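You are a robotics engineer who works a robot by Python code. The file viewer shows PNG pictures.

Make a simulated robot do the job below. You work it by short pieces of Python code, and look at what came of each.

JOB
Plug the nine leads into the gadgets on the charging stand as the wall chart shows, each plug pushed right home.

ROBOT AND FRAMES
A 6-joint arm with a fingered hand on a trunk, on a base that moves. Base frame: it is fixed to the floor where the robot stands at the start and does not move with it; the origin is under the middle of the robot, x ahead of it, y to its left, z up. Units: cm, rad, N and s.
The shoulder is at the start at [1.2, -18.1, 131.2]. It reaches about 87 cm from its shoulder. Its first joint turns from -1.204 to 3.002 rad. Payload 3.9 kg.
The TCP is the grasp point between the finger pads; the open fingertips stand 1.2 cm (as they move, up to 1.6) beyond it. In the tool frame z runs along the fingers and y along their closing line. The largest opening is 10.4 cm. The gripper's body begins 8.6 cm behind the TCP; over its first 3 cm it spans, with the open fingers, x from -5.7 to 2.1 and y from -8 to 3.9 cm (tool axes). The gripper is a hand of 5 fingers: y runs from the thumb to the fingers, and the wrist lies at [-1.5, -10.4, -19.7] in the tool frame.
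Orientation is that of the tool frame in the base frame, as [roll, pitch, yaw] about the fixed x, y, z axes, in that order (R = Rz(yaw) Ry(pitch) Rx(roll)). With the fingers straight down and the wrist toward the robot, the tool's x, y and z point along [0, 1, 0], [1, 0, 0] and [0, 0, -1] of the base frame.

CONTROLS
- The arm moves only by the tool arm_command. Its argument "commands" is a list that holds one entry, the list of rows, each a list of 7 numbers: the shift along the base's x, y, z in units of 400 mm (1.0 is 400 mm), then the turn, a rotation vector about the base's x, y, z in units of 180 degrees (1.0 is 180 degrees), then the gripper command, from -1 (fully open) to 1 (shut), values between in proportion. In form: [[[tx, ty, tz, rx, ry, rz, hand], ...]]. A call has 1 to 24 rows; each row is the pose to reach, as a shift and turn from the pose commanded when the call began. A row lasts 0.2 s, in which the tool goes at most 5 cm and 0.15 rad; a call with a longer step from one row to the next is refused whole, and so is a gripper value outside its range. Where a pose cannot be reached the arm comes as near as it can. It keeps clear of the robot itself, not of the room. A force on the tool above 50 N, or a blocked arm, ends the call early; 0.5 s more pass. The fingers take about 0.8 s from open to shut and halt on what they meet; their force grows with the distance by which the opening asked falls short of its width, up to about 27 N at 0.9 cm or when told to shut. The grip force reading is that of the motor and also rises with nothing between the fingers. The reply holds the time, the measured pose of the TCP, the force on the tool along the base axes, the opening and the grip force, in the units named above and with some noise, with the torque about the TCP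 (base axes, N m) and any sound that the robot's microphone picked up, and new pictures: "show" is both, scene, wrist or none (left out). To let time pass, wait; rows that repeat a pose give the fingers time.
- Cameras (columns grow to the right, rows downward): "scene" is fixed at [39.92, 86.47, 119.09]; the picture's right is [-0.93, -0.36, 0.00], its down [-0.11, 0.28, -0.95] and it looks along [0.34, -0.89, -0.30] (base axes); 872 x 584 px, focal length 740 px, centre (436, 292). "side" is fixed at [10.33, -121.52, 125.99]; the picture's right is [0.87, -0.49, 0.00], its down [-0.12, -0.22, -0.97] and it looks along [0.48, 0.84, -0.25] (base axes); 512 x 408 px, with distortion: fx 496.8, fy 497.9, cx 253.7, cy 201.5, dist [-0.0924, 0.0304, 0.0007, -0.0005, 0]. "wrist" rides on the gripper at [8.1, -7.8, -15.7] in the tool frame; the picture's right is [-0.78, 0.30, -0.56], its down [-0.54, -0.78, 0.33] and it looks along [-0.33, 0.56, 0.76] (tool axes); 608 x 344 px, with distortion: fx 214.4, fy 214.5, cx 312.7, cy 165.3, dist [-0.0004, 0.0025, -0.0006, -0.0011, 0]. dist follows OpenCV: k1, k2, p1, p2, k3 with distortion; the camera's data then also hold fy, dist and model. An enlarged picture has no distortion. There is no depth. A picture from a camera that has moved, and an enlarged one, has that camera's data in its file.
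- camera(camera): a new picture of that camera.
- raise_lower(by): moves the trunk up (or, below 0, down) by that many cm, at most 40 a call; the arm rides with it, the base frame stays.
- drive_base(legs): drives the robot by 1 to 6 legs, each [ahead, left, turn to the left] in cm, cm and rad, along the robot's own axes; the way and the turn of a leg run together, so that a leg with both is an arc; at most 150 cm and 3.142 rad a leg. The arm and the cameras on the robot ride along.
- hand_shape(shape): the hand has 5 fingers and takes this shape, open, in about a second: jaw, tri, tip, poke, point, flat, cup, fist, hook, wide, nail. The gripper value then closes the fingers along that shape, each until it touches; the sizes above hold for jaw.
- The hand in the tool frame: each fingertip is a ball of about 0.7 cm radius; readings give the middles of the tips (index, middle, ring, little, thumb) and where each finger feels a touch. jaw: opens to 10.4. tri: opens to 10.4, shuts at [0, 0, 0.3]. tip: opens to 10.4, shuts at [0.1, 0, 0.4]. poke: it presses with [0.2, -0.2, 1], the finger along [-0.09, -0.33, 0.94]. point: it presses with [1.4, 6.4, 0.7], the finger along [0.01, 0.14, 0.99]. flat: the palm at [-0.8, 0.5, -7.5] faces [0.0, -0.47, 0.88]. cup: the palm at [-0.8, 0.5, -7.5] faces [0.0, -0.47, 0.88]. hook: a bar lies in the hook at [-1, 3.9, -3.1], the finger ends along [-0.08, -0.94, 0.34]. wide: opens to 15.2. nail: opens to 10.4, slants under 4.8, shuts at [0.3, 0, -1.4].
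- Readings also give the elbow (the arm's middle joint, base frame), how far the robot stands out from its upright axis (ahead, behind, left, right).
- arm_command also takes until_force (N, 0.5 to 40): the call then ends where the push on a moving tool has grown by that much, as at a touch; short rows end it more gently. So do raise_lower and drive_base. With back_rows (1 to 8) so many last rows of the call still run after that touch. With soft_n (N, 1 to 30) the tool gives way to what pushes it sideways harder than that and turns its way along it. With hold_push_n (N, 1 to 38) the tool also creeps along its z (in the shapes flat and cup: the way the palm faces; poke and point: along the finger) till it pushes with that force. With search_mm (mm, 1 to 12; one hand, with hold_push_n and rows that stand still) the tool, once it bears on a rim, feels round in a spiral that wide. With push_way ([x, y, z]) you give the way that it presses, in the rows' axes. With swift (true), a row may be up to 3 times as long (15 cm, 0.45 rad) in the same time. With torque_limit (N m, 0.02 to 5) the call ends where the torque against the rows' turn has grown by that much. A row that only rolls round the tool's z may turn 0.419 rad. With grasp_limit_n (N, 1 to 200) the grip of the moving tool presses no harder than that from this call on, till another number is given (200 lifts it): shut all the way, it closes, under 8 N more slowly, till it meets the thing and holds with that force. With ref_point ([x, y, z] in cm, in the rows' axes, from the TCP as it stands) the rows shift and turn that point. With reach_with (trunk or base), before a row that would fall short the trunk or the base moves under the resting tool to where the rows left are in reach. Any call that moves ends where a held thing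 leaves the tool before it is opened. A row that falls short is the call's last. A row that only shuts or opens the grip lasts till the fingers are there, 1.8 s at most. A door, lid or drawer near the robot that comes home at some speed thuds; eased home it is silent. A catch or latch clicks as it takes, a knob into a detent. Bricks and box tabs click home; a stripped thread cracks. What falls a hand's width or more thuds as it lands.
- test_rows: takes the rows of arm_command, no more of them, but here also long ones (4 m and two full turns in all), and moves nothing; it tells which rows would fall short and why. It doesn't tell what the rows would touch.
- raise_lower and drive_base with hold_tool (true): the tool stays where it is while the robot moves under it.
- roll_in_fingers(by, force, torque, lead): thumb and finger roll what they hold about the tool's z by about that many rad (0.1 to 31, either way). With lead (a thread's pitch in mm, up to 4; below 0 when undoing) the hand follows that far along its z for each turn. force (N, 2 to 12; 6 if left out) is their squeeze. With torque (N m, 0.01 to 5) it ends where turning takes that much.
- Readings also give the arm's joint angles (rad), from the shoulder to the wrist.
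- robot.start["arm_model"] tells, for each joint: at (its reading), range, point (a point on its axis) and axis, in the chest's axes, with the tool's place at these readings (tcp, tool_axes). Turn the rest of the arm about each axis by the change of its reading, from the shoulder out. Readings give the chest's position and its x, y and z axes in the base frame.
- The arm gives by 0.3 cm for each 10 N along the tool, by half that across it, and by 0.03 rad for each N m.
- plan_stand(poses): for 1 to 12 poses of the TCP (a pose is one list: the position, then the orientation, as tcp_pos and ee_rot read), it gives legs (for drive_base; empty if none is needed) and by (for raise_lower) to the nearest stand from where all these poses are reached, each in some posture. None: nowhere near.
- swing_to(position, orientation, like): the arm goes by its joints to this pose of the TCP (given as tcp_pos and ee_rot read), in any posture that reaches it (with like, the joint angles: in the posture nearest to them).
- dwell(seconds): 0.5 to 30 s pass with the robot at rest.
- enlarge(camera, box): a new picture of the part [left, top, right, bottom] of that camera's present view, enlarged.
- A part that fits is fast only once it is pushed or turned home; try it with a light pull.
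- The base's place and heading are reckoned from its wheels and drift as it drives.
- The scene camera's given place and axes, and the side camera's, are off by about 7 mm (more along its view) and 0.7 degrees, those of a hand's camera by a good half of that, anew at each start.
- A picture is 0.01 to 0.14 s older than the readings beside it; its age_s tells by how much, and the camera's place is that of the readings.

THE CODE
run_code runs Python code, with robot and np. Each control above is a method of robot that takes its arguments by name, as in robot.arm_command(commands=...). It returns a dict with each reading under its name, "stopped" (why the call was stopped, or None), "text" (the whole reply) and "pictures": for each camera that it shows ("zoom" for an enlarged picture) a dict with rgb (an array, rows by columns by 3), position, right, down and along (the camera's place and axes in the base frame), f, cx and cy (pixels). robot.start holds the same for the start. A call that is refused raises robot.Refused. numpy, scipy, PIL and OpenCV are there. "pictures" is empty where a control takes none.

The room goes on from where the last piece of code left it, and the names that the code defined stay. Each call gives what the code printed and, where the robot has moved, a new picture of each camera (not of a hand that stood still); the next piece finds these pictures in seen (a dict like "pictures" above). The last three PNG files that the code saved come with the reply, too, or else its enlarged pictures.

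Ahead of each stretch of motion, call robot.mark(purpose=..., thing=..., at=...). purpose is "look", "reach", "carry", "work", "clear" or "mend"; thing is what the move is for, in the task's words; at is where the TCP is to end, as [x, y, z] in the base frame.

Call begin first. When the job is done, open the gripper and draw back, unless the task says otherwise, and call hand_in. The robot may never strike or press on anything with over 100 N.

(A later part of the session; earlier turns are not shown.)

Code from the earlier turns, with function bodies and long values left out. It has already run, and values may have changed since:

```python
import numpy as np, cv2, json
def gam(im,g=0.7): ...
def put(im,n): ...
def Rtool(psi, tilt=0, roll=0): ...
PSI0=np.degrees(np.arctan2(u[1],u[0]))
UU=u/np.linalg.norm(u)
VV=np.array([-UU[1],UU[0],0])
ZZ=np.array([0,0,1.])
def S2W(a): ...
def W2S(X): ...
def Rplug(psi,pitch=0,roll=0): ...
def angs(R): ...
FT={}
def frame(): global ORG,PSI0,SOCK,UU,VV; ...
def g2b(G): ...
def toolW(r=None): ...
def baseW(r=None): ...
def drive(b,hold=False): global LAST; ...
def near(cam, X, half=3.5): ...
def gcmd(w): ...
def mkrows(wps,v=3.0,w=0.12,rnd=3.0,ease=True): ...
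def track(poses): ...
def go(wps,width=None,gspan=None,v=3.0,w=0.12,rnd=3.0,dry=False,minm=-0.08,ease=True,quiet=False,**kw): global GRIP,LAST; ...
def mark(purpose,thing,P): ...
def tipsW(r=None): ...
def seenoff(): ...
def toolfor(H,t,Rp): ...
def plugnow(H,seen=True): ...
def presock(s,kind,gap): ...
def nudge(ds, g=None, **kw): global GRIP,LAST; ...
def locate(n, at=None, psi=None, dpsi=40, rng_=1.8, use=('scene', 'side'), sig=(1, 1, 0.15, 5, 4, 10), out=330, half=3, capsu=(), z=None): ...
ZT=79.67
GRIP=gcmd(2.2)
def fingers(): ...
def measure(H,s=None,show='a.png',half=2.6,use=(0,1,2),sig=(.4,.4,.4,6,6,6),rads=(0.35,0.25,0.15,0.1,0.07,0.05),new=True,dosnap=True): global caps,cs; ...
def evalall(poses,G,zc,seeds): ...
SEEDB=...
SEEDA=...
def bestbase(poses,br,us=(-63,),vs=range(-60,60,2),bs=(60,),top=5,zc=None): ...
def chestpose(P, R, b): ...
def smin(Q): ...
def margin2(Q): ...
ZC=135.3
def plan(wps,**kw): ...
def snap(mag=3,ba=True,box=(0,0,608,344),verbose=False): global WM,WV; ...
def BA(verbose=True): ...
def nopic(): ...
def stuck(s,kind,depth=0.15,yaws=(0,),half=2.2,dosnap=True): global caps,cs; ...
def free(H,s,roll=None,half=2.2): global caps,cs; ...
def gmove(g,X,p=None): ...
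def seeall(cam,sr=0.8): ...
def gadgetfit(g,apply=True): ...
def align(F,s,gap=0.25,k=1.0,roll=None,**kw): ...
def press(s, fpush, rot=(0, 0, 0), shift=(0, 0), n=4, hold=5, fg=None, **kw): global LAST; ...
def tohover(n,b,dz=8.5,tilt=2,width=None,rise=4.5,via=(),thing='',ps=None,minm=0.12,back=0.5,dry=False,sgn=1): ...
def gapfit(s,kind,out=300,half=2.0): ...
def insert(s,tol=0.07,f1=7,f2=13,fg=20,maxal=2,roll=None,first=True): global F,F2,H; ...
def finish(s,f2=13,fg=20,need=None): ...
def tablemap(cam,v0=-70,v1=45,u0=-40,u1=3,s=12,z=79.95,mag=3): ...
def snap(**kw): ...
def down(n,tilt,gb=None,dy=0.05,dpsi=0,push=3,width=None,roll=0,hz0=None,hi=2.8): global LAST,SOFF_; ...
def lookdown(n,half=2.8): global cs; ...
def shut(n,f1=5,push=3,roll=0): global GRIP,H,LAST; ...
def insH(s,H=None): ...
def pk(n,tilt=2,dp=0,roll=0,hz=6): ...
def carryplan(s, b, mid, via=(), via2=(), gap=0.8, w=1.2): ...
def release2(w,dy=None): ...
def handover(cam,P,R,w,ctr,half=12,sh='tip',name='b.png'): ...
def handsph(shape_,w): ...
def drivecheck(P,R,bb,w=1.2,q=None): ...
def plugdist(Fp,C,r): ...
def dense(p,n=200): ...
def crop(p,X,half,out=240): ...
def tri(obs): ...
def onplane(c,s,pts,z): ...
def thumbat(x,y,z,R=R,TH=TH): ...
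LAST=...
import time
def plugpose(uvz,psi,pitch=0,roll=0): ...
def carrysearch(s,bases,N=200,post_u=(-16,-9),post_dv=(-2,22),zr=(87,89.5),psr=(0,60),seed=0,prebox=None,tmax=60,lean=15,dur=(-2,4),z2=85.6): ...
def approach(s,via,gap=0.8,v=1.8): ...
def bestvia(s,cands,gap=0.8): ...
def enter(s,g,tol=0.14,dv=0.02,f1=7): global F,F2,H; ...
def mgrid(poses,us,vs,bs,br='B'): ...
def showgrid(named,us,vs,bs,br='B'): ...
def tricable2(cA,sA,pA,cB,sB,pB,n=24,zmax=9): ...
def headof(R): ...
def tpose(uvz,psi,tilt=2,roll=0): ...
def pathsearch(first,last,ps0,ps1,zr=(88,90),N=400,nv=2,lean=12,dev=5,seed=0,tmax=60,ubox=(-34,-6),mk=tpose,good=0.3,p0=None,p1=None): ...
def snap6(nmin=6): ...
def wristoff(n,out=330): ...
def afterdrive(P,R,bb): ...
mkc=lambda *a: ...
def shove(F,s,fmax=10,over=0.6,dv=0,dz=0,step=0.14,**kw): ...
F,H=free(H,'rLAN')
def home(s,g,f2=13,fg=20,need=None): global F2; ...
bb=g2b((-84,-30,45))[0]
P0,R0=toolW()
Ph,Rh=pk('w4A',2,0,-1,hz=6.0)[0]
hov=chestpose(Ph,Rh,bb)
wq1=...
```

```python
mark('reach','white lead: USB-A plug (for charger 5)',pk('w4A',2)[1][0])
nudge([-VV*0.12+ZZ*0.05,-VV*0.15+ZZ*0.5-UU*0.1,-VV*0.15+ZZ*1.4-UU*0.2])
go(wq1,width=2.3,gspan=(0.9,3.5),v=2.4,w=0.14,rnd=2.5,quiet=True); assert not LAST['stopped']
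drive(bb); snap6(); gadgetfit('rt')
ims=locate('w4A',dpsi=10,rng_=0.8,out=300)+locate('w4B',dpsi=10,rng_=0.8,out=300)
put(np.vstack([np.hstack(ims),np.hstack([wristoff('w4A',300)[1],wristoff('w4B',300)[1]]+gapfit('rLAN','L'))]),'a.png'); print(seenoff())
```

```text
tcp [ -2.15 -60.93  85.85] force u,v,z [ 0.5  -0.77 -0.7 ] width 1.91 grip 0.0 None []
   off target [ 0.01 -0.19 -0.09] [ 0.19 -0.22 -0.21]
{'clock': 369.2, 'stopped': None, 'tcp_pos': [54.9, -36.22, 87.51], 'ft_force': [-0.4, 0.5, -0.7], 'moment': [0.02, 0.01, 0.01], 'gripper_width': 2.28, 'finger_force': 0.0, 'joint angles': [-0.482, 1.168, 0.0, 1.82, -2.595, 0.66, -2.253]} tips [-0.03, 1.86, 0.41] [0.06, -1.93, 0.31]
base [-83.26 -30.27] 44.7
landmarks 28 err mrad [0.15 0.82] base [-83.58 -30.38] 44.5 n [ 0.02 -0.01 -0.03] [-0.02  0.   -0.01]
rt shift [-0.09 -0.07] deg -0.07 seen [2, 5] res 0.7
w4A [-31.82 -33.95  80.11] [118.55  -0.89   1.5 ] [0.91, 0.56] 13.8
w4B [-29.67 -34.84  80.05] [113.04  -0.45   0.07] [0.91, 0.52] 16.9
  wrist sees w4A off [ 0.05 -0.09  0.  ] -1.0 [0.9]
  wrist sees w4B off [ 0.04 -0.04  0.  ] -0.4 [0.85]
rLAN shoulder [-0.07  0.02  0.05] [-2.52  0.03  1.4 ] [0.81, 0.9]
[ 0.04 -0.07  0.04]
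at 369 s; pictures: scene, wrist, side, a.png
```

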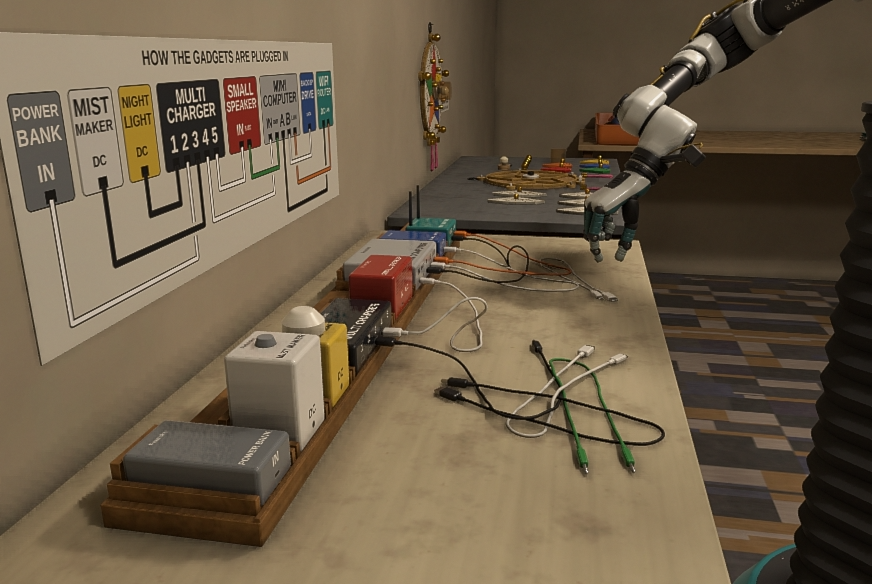

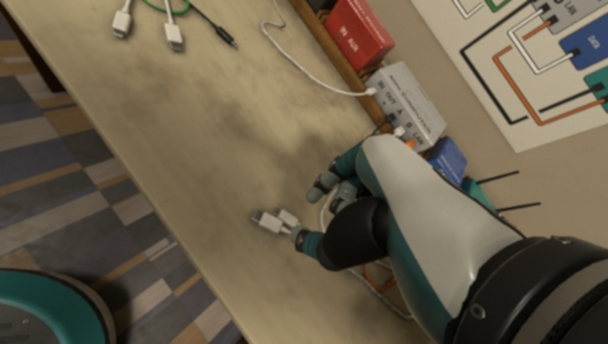

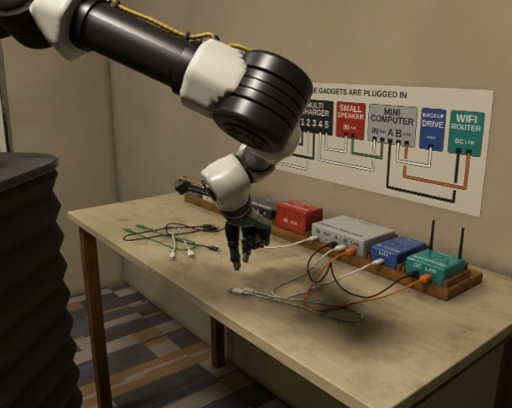

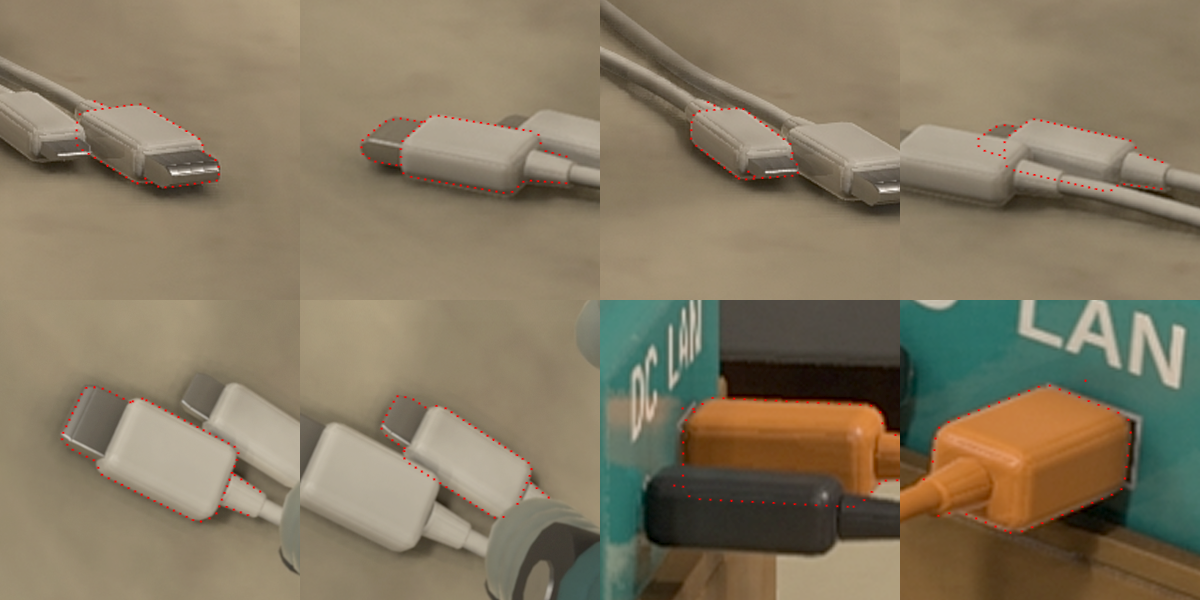

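```python
Fk=FT['w4A']; Fk['t']=Fk['t']+UU*0.04-VV*0.06; ps=PSI0+117.6; Rl=Rplug(ps); Fk['R']=Rl; so=seenoff(); R=Rtool(ps,2,-1); IX=np.array(LAST['fingertips'][0])
def tipat(x,y,z,R,T):
    X=Fk['t']+Rl[:,0]*x+Rl[:,1]*y; X[2]=ZT+z; return (X-R@T-so,R)
w1=[tipat(0.05,-1.7,3.0,R,IX),tipat(0.05,-1.7,0.78,R,IX),tipat(-1.65,-1.7,0.76,R,IX)]
m,ac,hc=plan(w1,w=2.3); assert m>0.05
go(w1[:2],v=1.1,w=0.1,rnd=0.8,quiet=True); lookdown('w4A')
```

```text
rows 6 margin 0.24 at 3 arm clear 9.0 hand clear (2.48, -1, [0.1, 3.2, -2.1]) at 5 end q [-0.37  0.88  1.6  -2.57  0.59 -2.61]
   off target [ 0.05 -0.    0.13] [ 0.34 -0.26  0.26]
landmarks 27 err mrad [0.16 2.11] base [-83.47 -30.41] 44.5 n [ 0.08 -0.04  0.04] [ 0.01 -0.05  0.01]
   tips along, across, over table [ 0.05 -1.82  0.8   0.13  1.97  0.82]
at 371 s; pictures: scene, wrist, side, a.png
```

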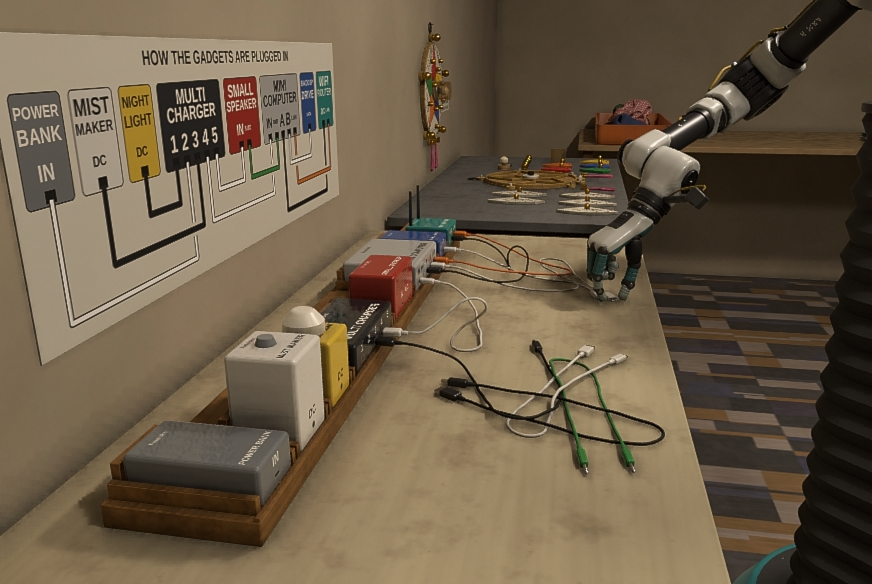

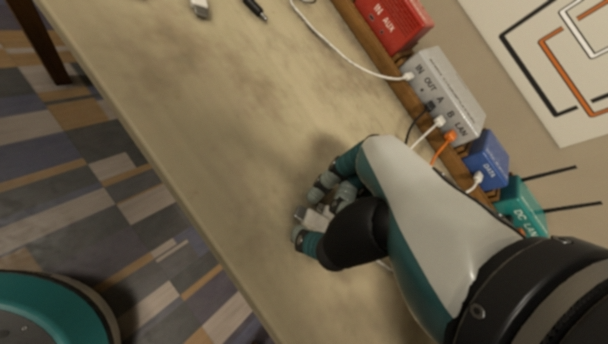

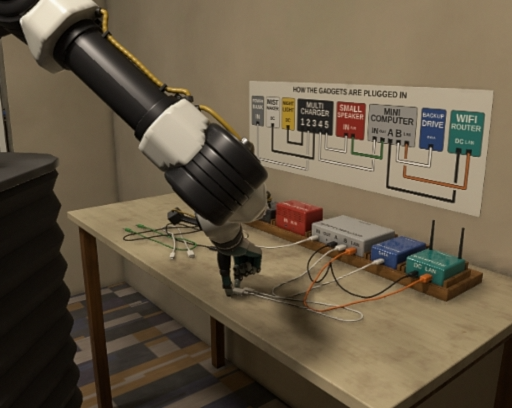

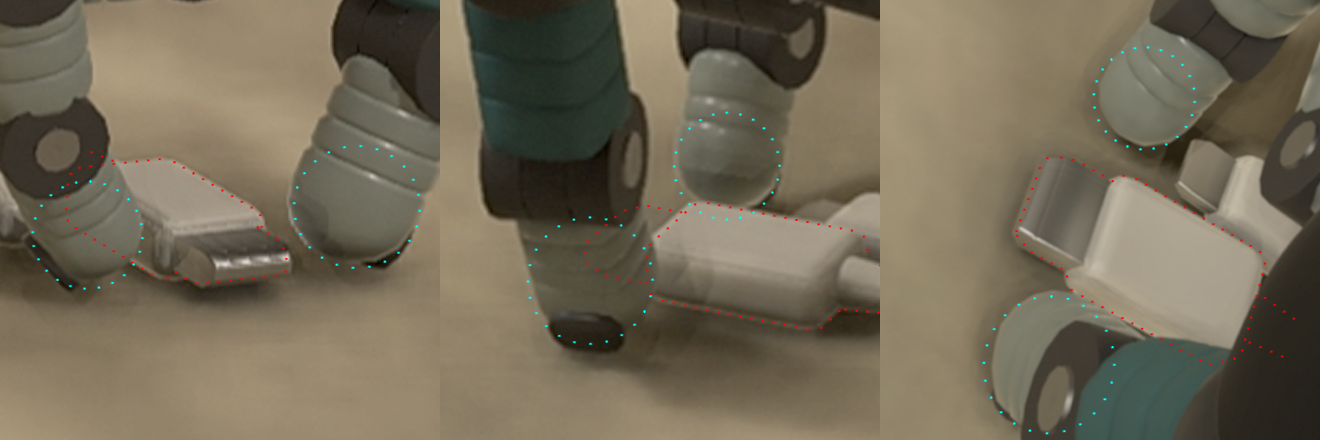

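```python
X_,Y_=Rl[:,0],Rl[:,1]
nudge([Y_*0.28,Y_*0.3-X_*0.25]+[Y_*0.28-X_*x for x in(0.6,1.0,1.4,1.65,1.72)])
snap(); ims=locate('w4A',dpsi=10,rng_=0.8,use=('scene','side','wrist'),capsu=fingers()); lookdown('w4A',half=3.2); print(LAST.get('touch'))
```

```text
tcp [-31.36 -35.74  80.88] force u,v,z [-0.48  0.17  1.1 ] width 2.33 grip 0.0 None ['touch: [-, -, -, -, [0.41, -2.27, 1.17]]']
landmarks 26 err mrad [0.12 1.97] base [-83.5  -30.44] 44.5 n [ 0.03  0.07 -0.03] [-0.07 -0.01  0.05]
w4A [-31.8  -33.98  80.1 ] [117.38  -0.73   1.03] [0.94, 0.71, 0.92] 20.4
landmarks 26 err mrad [0.11 1.94] base [-83.51 -30.45] 44.5 n [ 0.03  0.05 -0.02] [-0.05 -0.02  0.03]
   tips along, across, over table [-1.72 -1.48  0.79 -1.7   2.42  0.83]
[None, None, None, None, [0.41, -2.27, 1.17]]
at 373 s; pictures: scene, wrist, side, a.png
```

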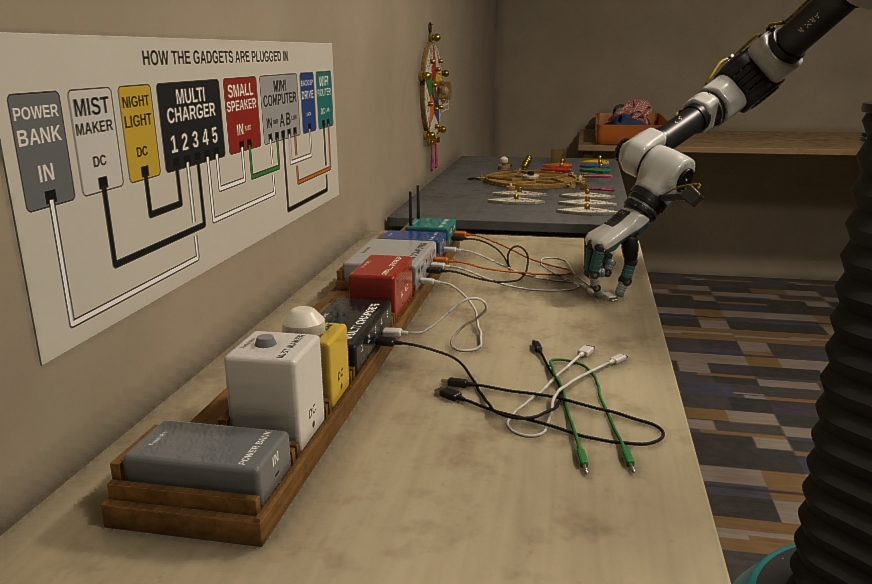

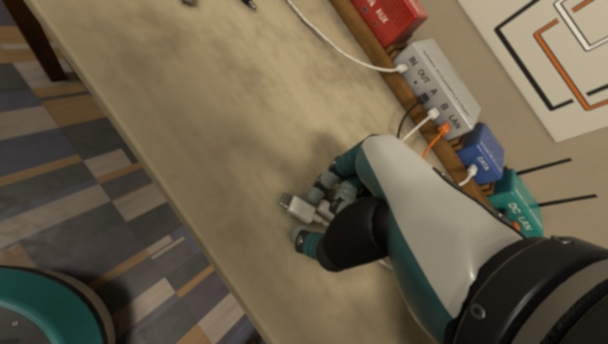

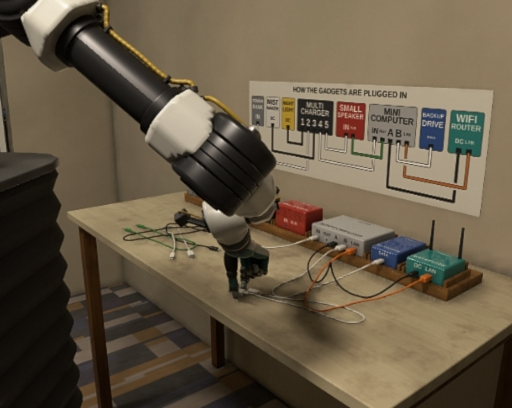

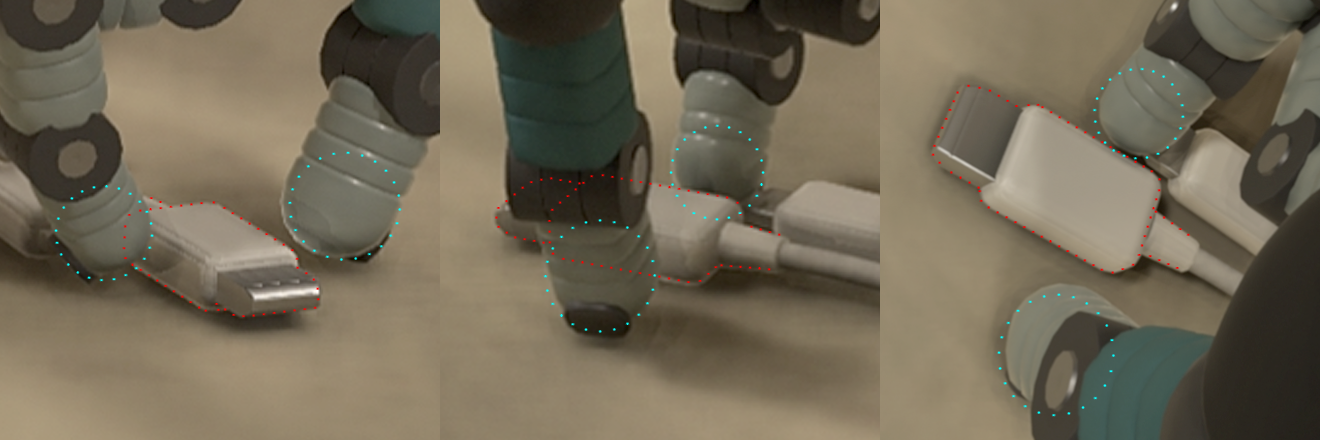

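```python
nudge([-Y_*0.2+X_*0.03,-Y_*0.42+X_*0.08],g=[gcmd(2.05),gcmd(1.8)])
SOFF_=seenoff()
for i in range(2):
    LAST=robot.arm_command(commands=[[[0,0,0,0,0,0,GRIP]]*3],hold_push_n=4,push_way=[0,0,-1]); print(LAST['ft_force'],(tipsW()[[0,4]]+SOFF_)[:,2]-ZT,LAST.get('touch'))
    if LAST['ft_force'][2]>2.4: break
shut('w4A',f1=8,push=4); print(LAST['finger_force'])
nudge([ZZ*0.1,ZZ*0.15,ZZ*0.15],grasp_limit_n=11); print(LAST['fingertips'][0],LAST['fingertips'][4])
F,H=measure(H)
```

```text
tcp [-31.04 -35.54  80.94] force u,v,z [-0.01 -0.1   1.2 ] width 1.95 grip 8.9 None ['touch: [[0.19, 0.89, 0.43], -, -, -, [0.05, -0.77, 0.29]]']
[-0.5, 0.0, 3.9] [0.67 0.8 ] [[-0.01, 0.84, 0.19], None, None, None, [0.19, -1.39, 0.82]]
   shut: width 1.8 tips [0.15 1.33 0.26] [ 0.06 -1.26  0.25] over table [0.76 0.72] touch [[0.18, 0.78, 0.33], None, None, None, [0.05, -0.92, 0.36]] in hand [1.66 0.08 0.63]
8.1
tcp [-31.07 -35.47  80.82] force u,v,z [-0.01 -0.1   2.6 ] width 1.57 grip 11.4 None ['touch: [[0.16, 0.84, 0.33], -, -, -, [-0.07, -0.83, 0.34]]']
[0.15, 1.33, 0.26] [0.06, -1.26, 0.25]
landmarks 26 err mrad [0.12 1.98] base [-83.52 -30.44] 44.5 n [-0.04 -0.02 -0.02] [-0.03  0.01  0.  ]
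plug [-31.68 -33.84  80.1 ] yaw,pitch,roll [118.23  -0.46   0.93] q [0.96, 0.74, 0.88] | in hand [1.64 0.08 0.72] moved [-0.02  0.01  0.09] [-0.12 -0.26  0.88]
at 376 s; pictures: scene, wrist, side, a.png
```

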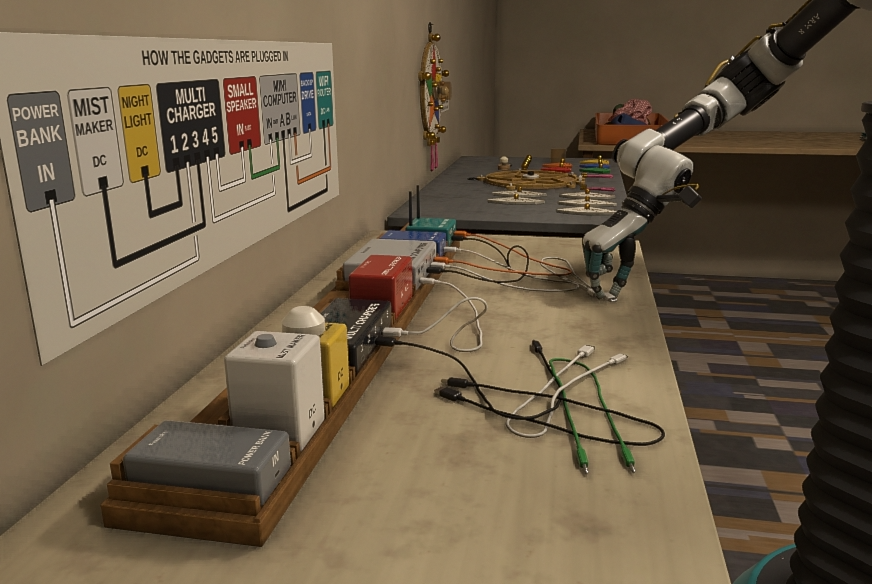

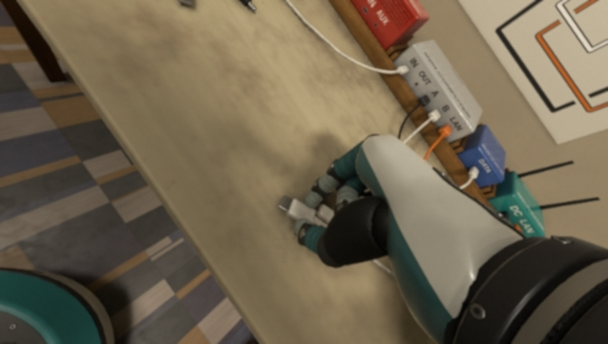

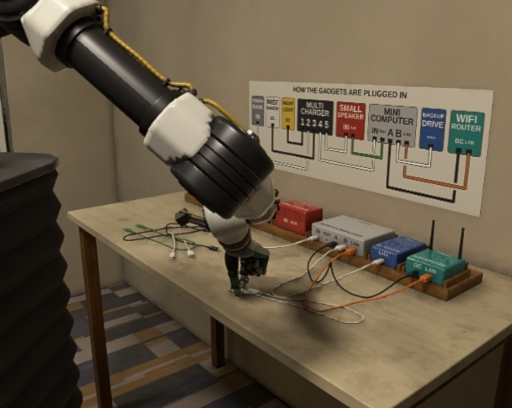

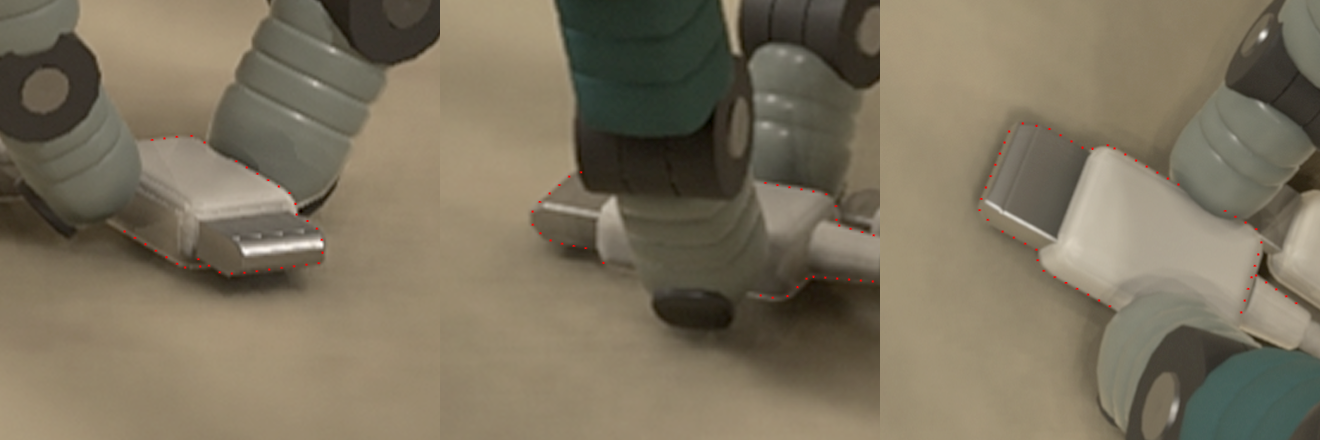

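```python
def holdsearch(s,B2s,mbox,psr,N=1500,seed=0,lean=18,tmax=100,good=0.25,z1=None,v2box=(-9,-5.5),z2=(85.0,86.5),ride=None):
    rg=np.random.default_rng(seed); F0=plugnow(H,False); p0=W2S(F0['t']); ps0=(angs(F0['R'])[0]-PSI0+200)%360-200; vs=W2S(SOCK[s])[1]; c=baseW(); t0=time.time()
    lo=np.array([mbox[0],mbox[2],mbox[4],psr[0],-lean,-lean, 0.1,0.0,-lean,-lean, v2box[0],z2[0],0,0]); hi=np.array([mbox[1],mbox[3],mbox[5],psr[1],lean,lean, 0.6,0.8,lean,lean, v2box[1],z2[1],0.5,0.5])
    def build(x,b):
        bb=g2b(b)[0]; pm=x[:3]; mid=(tuple(pm),x[3],x[4],x[5])
        via=[((p0[0],p0[1],p0[2]+2.5),ps0)] if p0[2]<82 else []
        via+=[((*(p0[:2]+(pm[:2]-p0[:2])*x[6]),max(pm[2]-1.5,p0[2])),ps0+(x[3]-ps0)*x[7],x[8],x[9])]
        via2=[((x[10],vs+(pm[1]-vs)*x[13],x[11]),x[3]*x[12],x[4]*0.3,x[5]*0.3)]
        return bb,via,mid,via2
    def ev(x,b):
        bb,via,mid,via2=build(x,b); Pm=plugpose(*mid)
        w=[plugpose(*v) for v in via]+[Pm]+[chestpose(*Pm,c+(bb-c)*a) for a in(0.25,0.5,0.75,1)]+[chestpose(*y,bb) for y in(plugpose(*via2[0]),insH(s)[0],insH(s)[1])]
        ms,qs=track(mkrows(w,4.0,0.22,0.5,False)); m=ms[1:].min(); return min(m,good)+0.3*min(ms[-1],0.35)-0.0012*np.abs(x[[4,5,8,9]]).sum()+(0.02*(ms>0).mean() if m<0 else 0),m,ms[-1]
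    best=None
    for i in range(N):
        if time.time()-t0>tmax: break
        if i<N//3 or best is None: x=rg.uniform(lo,hi); b=B2s[rg.integers(len(B2s))]
        else: x=np.clip(best[1]+rg.normal(0,0.12,len(lo))*(hi-lo)*(rg.random(len(lo))<0.4),lo,hi); b=best[2] if rg.random()<0.85 else B2s[rg.integers(len(B2s))]
        r=ev(x,b)
        if best is None or r[0]>best[0][0]: best=(r,x,b)
    bb,via,mid,via2=build(best[1],best[2]); rr=lambda v:(np.round(v[0],1).tolist(),*np.round(v[1:]).tolist())
    print(i,'margin',np.round(best[0][1:],2),'base',best[2],'via',[rr(v) for v in via],'mid',rr(mid),'via2',[rr(v) for v in via2]); return bb,via,mid,via2
B2s=[(-66,4,69),(-63,2,69),(-66,-4,78),(-66,-12,86),(-69,6,69),(-64,16,60),(-69,-2,78)]
HS=holdsearch('c5',B2s,(-24,-12,-26,-8,87,89),(0,110)); nopic()
```

```text
426 margin [-0.73  0.36] base (-63, 2, 69) via [([-31.8, -33.9, 82.7], 118.0), ([-28.0, -25.5, 86.4], 104.0, 6.0, -4.0)] mid ([-20.6, -8.7, 87.9], 89.0, -13.0, -1.0) via2 [([-8.3, -6.3, 86.4], 16.0, -4.0, -0.0)]
at 376 s; pictures: z.png
```

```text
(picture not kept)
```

```python
print(SEEDB)
def bmap(relpsi,z=87,pitch=0,roll=0,bear=range(-25,-116,-10),dist=range(40,76,5),br='B'):
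    pose=plugpose((-10,0,z),relpsi+45,pitch,roll); G=np.array([(-10-d*np.cos(np.radians(b+45)),-d*np.sin(np.radians(b+45)),45) for d in dist for b in bear])
    idx,mm,Qa,Qb=evalall([pose,pose],G,ZC,SEEDB if br=='B' else SEEDA); M=np.full(len(G),-9.); Q7=np.zeros(len(G))
    for j in range(len(mm)):
        if (Qa[j,5]>0)!=(br=='B') or Qa[j,0]>1.8 or (br=='B' and Qa[j,4]>0): continue
        if mm[j]>M[idx[j]]: M[idx[j]]=mm[j]
    print('rel heading',relpsi,'pitch,roll',pitch,roll); print('    ',' '.join('%5d'%b for b in bear))
    for d,row in zip(dist,M.reshape(len(dist),-1)): print('%4d'%d,' '.join('%5.2f'%x if x>0 else '    .' for x in row))
for rp in(75,50,25,0,-25,-50): bmap(rp)
nopic()
```

```text
[[-0.7  1.2  0.   1.1 -1.3  1.4  0.2]
 [-0.3  1.   0.   1.4 -2.2  1.2 -1.2]
 [ 0.2  0.7  0.   1.3 -2.1  0.9  2.6]
 [ 0.2  0.5  0.   1.3 -2.6  1.4 -2.2]
 [-0.6  1.3  0.   1.  -0.5  1.4  1.2]]
rel heading 75 pitch,roll 0 0
       -25   -35   -45   -55   -65   -75   -85   -95  -105  -115
  40     .     .     .     .     .     .     .     .     .     .
  45     .  0.01  0.07     .     .     .     .     .     .     .
  50     .  0.10  0.23     .     .     .     .     .     .     .
  55     .  0.18  0.40  0.10     .     .     .     .     .     .
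  60     .  0.12  0.13  0.09     .     .     .     .     .     .
  65     .     .     .  0.12     .     .     .     .     .     .
  70     .     .  0.11  0.41  0.30     .     .     .     .     .
  75     .  0.14  0.20  0.20  0.16  0.05     .     .     .     .
rel heading 50 pitch,roll 0 0
       -25   -35   -45   -55   -65   -75   -85   -95  -105  -115
  40     .     .     .     .     .     .     .     .     .     .
  45     .     .     .     .     .     .     .     .     .     .
  50     .     .     .     .     .     .     .     .     .     .
  55     .     .  0.00  0.04     .     .     .     .     .     .
  60     .     .  0.07  0.20     .     .     .     .     .     .
  65     .     .  0.13  0.37     .     .     .     .     .     .
  70     .     .  0.17  0.46  0.06     .     .     .     .     .
  75     .     .  0.20  0.09  0.03     .     .     .     .     .
rel heading 25 pitch,roll 0 0
       -25   -35   -45   -55   -65   -75   -85   -95  -105  -115
  40     .     .     .     .     .     .     .     .     .     .
  45     .     .     .     .     .     .     .     .     .     .
  50     .     .     .     .     .     .     .     .     .     .
  55     .     .     .     .     .     .     .     .     .     .
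  60     .     .     .  0.05     .     .     .     .     .     .
  65     .     .     .  0.09  0.19     .     .     .     .     .
  70     .     .     .  0.12  0.36     .     .     .     .     .
  75     .     .     .  0.13  0.50     .     .     .     .     .
rel heading 0 pitch,roll 0 0
       -25   -35   -45   -55   -65   -75   -85   -95  -105  -115
  40     .     .     .     .     .     .     .     .     .     .
  45     .     .     .     .     .     .     .     .     .     .
  50     .     .     .     .  0.04     .     .     .     .     .
  55     .     .     .     .  0.14     .     .     .     .     .
  60     .     .     .     .  0.20     .     .     .     .     .
  65     .     .     .     .  0.24     .     .     .     .     .
  70     .     .     .     .  0.25     .     .     .     .     .
  75     .     .     .     .  0.23  0.16     .     .     .     .
rel heading -25 pitch,roll 0 0
       -25   -35   -45   -55   -65   -75   -85   -95  -105  -115
  40     .     .     .     .     .     .  0.02     .     .     .
  45     .     .     .     .     .  0.18     .     .     .     .
  50     .     .     .     .  0.10  0.29     .     .     .     .
  55     .     .     .     .  0.16  0.16     .     .     .     .
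  60     .     .     .     .  0.19     .     .     .     .     .
  65     .     .     .     .  0.17     .     .     .     .     .
  70     .     .     .     .  0.12  0.35     .     .     .     .
  75     .     .     .     .  0.04  0.51     .     .     .     .
rel heading -50 pitch,roll 0 0
       -25   -35   -45   -55   -65   -75   -85   -95  -105  -115
  40     .     .     .     .     .  0.01  0.26     .     .     .
  45     .     .     .     .     .  0.17  0.12     .     .     .
  50     .     .     .     .     .  0.32     .     .     .     .
  55     .     .     .     .  0.05  0.44     .     .     .     .
  60     .     .     .     .  0.12  0.51     .     .     .     .
  65     .     .     .     .  0.11  0.53     .     .     .     .
  70     .     .     .     .  0.01  0.48     .     .     .     .
  75     .     .     .     .     .  0.34  0.18     .     .     .
at 376 s; pictures: z.png
```

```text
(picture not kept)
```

```python
for rp in(75,50,25,0,-25,-50,-75): bmap(rp,z=83.3,bear=range(-35,-100,-5),dist=range(45,76,6))
nopic()
```

```text
rel heading 75 pitch,roll 0 0
       -35   -40   -45   -50   -55   -60   -65   -70   -75   -80   -85   -90   -95
  45     .  0.03  0.05     .     .     .     .     .     .     .     .     .     .
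  51  0.08  0.18  0.25  0.26  0.12     .     .     .     .     .     .     .     .
  57  0.15  0.16  0.17  0.17  0.16     .     .     .     .     .     .     .     .
  63     .     .     .     .  0.16  0.17  0.04     .     .     .     .     .     .
  69     .  0.08  0.20  0.34  0.43  0.38  0.35  0.34  0.25     .     .     .     .
  75     .     .     .     .     .     .     .     .     .     .     .     .     .
rel heading 50 pitch,roll 0 0
       -35   -40   -45   -50   -55   -60   -65   -70   -75   -80   -85   -90   -95
  45     .     .     .     .     .     .     .     .     .     .     .     .     .
  51     .     .     .     .     .     .     .     .     .     .     .     .     .
  57     .     .     .  0.04  0.06     .     .     .     .     .     .     .     .
  63     .     .  0.06  0.17  0.26  0.28  0.03     .     .     .     .     .     .
  69     .     .  0.13  0.29  0.41  0.32  0.13     .     .     .     .     .     .
  75     .  0.01  0.17  0.07     .     .  0.24  0.21  0.18     .     .     .     .
rel heading 25 pitch,roll 0 0
       -35   -40   -45   -50   -55   -60   -65   -70   -75   -80   -85   -90   -95
  45     .     .     .     .     .     .     .     .     .     .     .     .     .
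  51     .     .     .     .     .     .     .     .     .     .     .     .     .
  57     .     .     .     .     .     .     .     .     .     .     .     .     .
  63     .     .     .     .     .  0.07  0.09     .     .     .     .     .     .
  69     .     .     .     .  0.04  0.16  0.25  0.23     .     .     .     .     .
  75     .     .     .     .  0.07  0.24  0.43  0.31  0.11     .     .     .     .
rel heading 0 pitch,roll 0 0
       -35   -40   -45   -50   -55   -60   -65   -70   -75   -80   -85   -90   -95
  45     .     .     .     .     .     .     .     .     .     .     .     .     .
  51     .     .     .     .     .     .     .     .     .     .     .     .     .
  57     .     .     .     .     .     .  0.03  0.09  0.09     .     .     .     .
  63     .     .     .     .     .     .  0.10  0.18  0.14     .     .     .     .
  69     .     .     .     .     .     .  0.13  0.25  0.30     .     .     .     .
  75     .     .     .     .     .     .  0.12  0.29  0.43  0.26  0.00     .     .
rel heading -25 pitch,roll 0 0
       -35   -40   -45   -50   -55   -60   -65   -70   -75   -80   -85   -90   -95
  45     .     .     .     .     .     .     .     .  0.02  0.05  0.04     .     .
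  51     .     .     .     .     .     .     .  0.09  0.18  0.20  0.00     .     .
  57     .     .     .     .     .     .  0.05  0.18  0.29  0.13     .     .     .
  63     .     .     .     .     .     .  0.06  0.22  0.35  0.12     .     .     .
  69     .     .     .     .     .     .  0.03  0.21  0.37  0.26     .     .     .
  75     .     .     .     .     .     .     .  0.14  0.34  0.52  0.20     .     .
rel heading -50 pitch,roll 0 0
       -35   -40   -45   -50   -55   -60   -65   -70   -75   -80   -85   -90   -95
  45     .     .     .     .     .     .     .  0.05  0.16  0.29  0.27  0.11     .
  51     .     .     .     .     .     .  0.05  0.16  0.30  0.39  0.17     .     .
  57     .     .     .     .     .     .  0.09  0.25  0.41  0.38  0.08     .     .
  63     .     .     .     .     .     .  0.04  0.23  0.41  0.44  0.08     .     .
  69     .     .     .     .     .     .     .  0.14  0.35  0.55  0.26     .     .
  75     .     .     .     .     .     .     .     .  0.20  0.44  0.49  0.23     .
rel heading -75 pitch,roll 0 0
       -35   -40   -45   -50   -55   -60   -65   -70   -75   -80   -85   -90   -95
  45     .     .     .     .     .     .     .     .  0.11  0.26  0.36  0.18  0.02
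  51     .     .     .     .     .     .     .  0.06  0.20  0.37  0.30  0.04     .
  57     .     .     .     .     .     .  0.02  0.12  0.25  0.43  0.30     .     .
  63     .     .     .     .     .     .  0.07  0.18  0.29  0.45  0.40  0.02     .
  69     .     .     .     .     .     .     .  0.06  0.28  0.46  0.57  0.29     .
  75     .     .     .     .     .     .     .     .     .  0.04  0.17  0.25  0.31
at 376 s; pictures: z.png
```

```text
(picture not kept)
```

```python
bb=g2b((-66,4,69))[0]; mid=((-9.5,1.5,86.6),44)
Pm,Rm=chestpose(*plugpose(*mid),bb); pre=W2S(Pm+Rm@H['t']); pps=mid[1]+np.degrees(baseW()[2]-bb[2]); print(pre,pps)
p0=W2S(plugnow(H,False)['t'])
wq=pathsearch([plugpose(p0+[0,0,2.5],118.2)],[(Pm,Rm)],118,pps,zr=(84.5,86.6),nv=3,mk=plugpose,p0=p0,p1=pre,good=0.2,dev=9,lean=22,N=900,ubox=(-33,-21),tmax=90)
plan(wq,w=1.2); drivecheck(Pm,Rm,bb)
w2=[chestpose(*x,bb) for x in [plugpose((-6.5,-4.5,85.6),12)]+insH('c5')[:2]]; ms,qs=track(mkrows(wq+w2,3.5,0.2,2.5,False)); print(ms.round(2)); nopic()
```

```text
[-33.14 -56.15  86.6 ] 19.497949407493135
margin 0.21 [([-32.2, -38.0, 85.5], 92.0, 0.0, 9.0), ([-31.8, -46.6, 86.3], 70.0, -0.0, 8.0), ([-31.0, -52.1, 84.6], 44.0, -2.0, 4.0)]
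   rows 19 margin 0.21 at 3 arm clear 9.0 hand clear (3.32, -1, [0.1, 2.7, -2.1]) at 0 end q [-0.69  1.36  1.8  -2.48  1.44 -0.63]
   drive clear (7.24, 18, [-10.8, 0.4, 87.2]) | mid [-21.6, -28.4, 87.2] end [-10.8, 0.4, 87.2]
[0.24 0.21 0.25 0.25 0.24 0.25 0.24 0.24 0.29 0.37 0.47 0.5  0.49 0.43 0.42]
at 376 s; pictures: z.png
```

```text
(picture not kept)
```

```python
mark('carry','white lead: USB-A plug to charger 5',toolfor(H,presock('c5','A',0.8),Rplug(PSI0))[0])
nudge([ZZ*0.3,ZZ*0.8,ZZ*1.4]); F,H=measure(H); assert LAST['finger_force']>8 and min(F['q'])>0.5
go(wq,v=1.9,w=0.12,rnd=2.5,quiet=True); assert not LAST['stopped']
drive(bb); snap6(); F,H2=measure(H,dosnap=False)
put(tablemap('scene',v0=-60,v1=15,u0=-40,u1=0,s=17,mag=5),'b.png')
```

```text
tcp [-31.13 -35.59  82.08] force u,v,z [-0.8 -0.7 -0.2] width 1.56 grip 11.2 None ['touch: [[0.04, 0.78, 0.32], -, -, -, [-0.02, -0.75, 0.23]]']
landmarks 27 err mrad [0.16 1.59] base [-83.51 -30.42] 44.5 n [-0.1  -0.08  0.08] [ 0.01  0.09 -0.07]
plug [-31.67 -34.02  81.28] yaw,pitch,roll [117.77   0.36   0.27] q [0.97, 0.61, 0.75] | in hand [1.56 0.09 0.79] moved [-0.09  0.    0.07] [-0.58 -0.89 -0.48]
   off target [-0.01  0.16  0.06] [ 0.7   0.26 -0.2 ]
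{'clock': 385.0, 'stopped': None, 'tcp_pos': [69.65, 2.35, 87.69], 'ft_force': [0.2, -0.8, -0.1], 'moment': [-0.01, 0.01, 0.03], 'gripper_width': 1.46, 'finger_force': 11.0, 'joint angles': [-0.719, 1.395, 0.0, 1.815, -2.45, 1.417, -0.593]} tips [0.15, 1.24, 0.27] [0.04, -1.28, 0.33]
    ['touch: [[0.11, 0.8, 0.46], -, -, -, [-0.02, -0.76, 0.5]]']
base [-66.34   4.01] 69.1
landmarks 28 err mrad [0.26 0.95] base [-65.92   4.41] 69.4 n [ 0.01 -0.01 -0.01] [ 0.04 -0.03  0.05]
plug [-9.2   2.3  86.58] yaw,pitch,roll [44.79  2.12 -8.  ] q [0.96, 0.66, 0.73] | in hand [1.64 0.11 0.81] moved [0.09 0.02 0.01] [-8.01 -1.29  1.27]
at 385 s; pictures: scene, wrist, side, a.png, b.png
```

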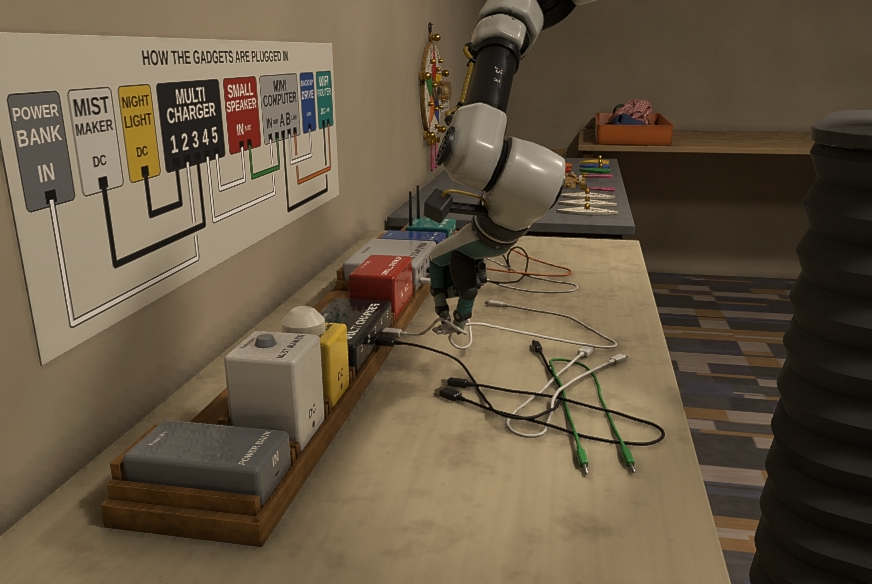

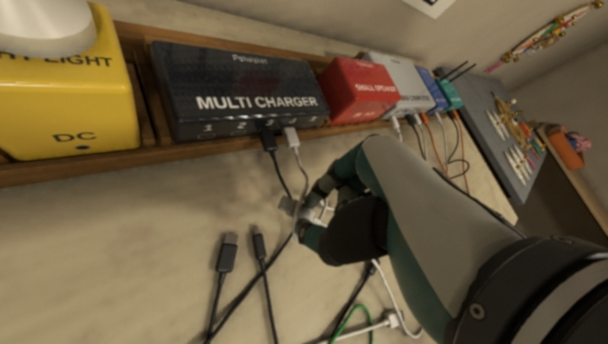

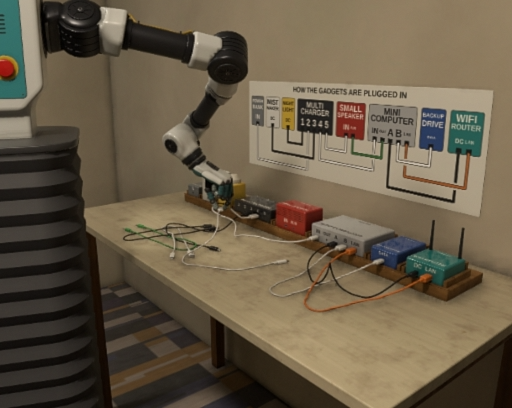

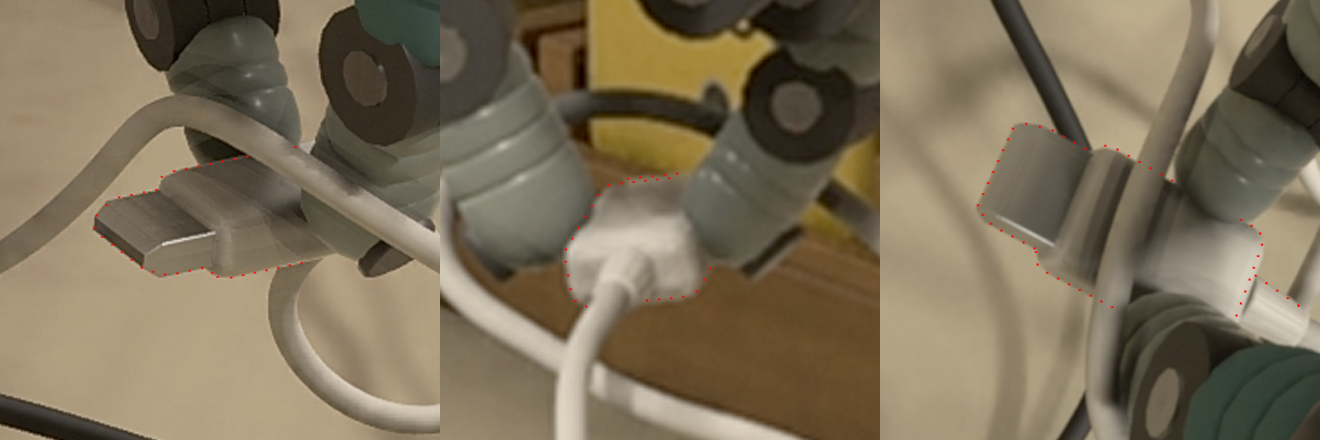

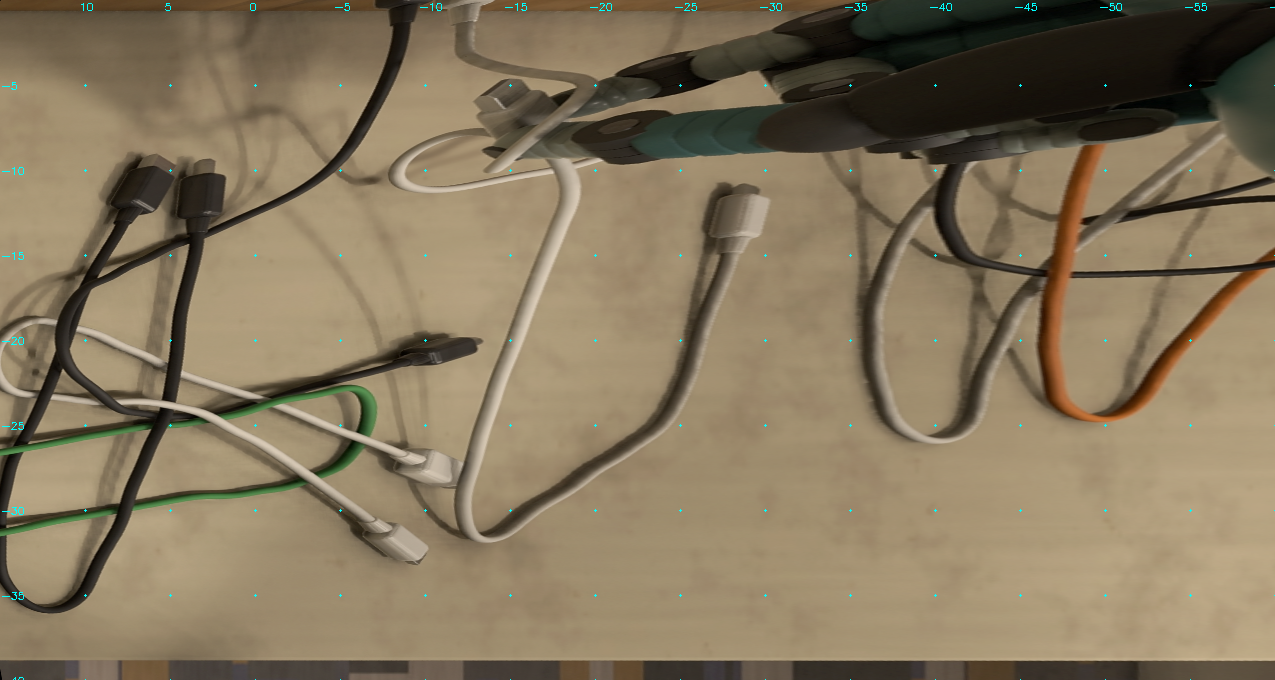

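```python
H=H2; X=S2W([-9,-5,84]); cs1=near('scene',X,10); c2=near('side',X,12)
put(np.hstack([cv2.resize(gam(c['rgb'],0.7),(750,750)) for c in(cs1,c2)]),'a.png'); sA=np.array(cs1['rgb'].shape[1::-1])/750; sB=np.array(c2['rgb'].shape[1::-1])/750
put(cv2.resize(gam(WM['rgb'],0.7),None,fx=0.75,fy=0.75),'b.png'); gadgetfit('chg'); put(np.hstack(gapfit('c4','A')+gapfit('c3','A')),'c.png')
```

```text
chg shift [-0.11 -0.08] deg 0.03 seen [9, 12] res 1.1
c4 shoulder [-0.13  0.06  0.03] [-3.96  0.03  0.25] [0.94, 0.76]
c3 shoulder [-0.04 -0.01 -0.04] [-2.65  1.25  1.14] [0.96, 0.61]
at 385 s; pictures: a.png, b.png, c.png
```

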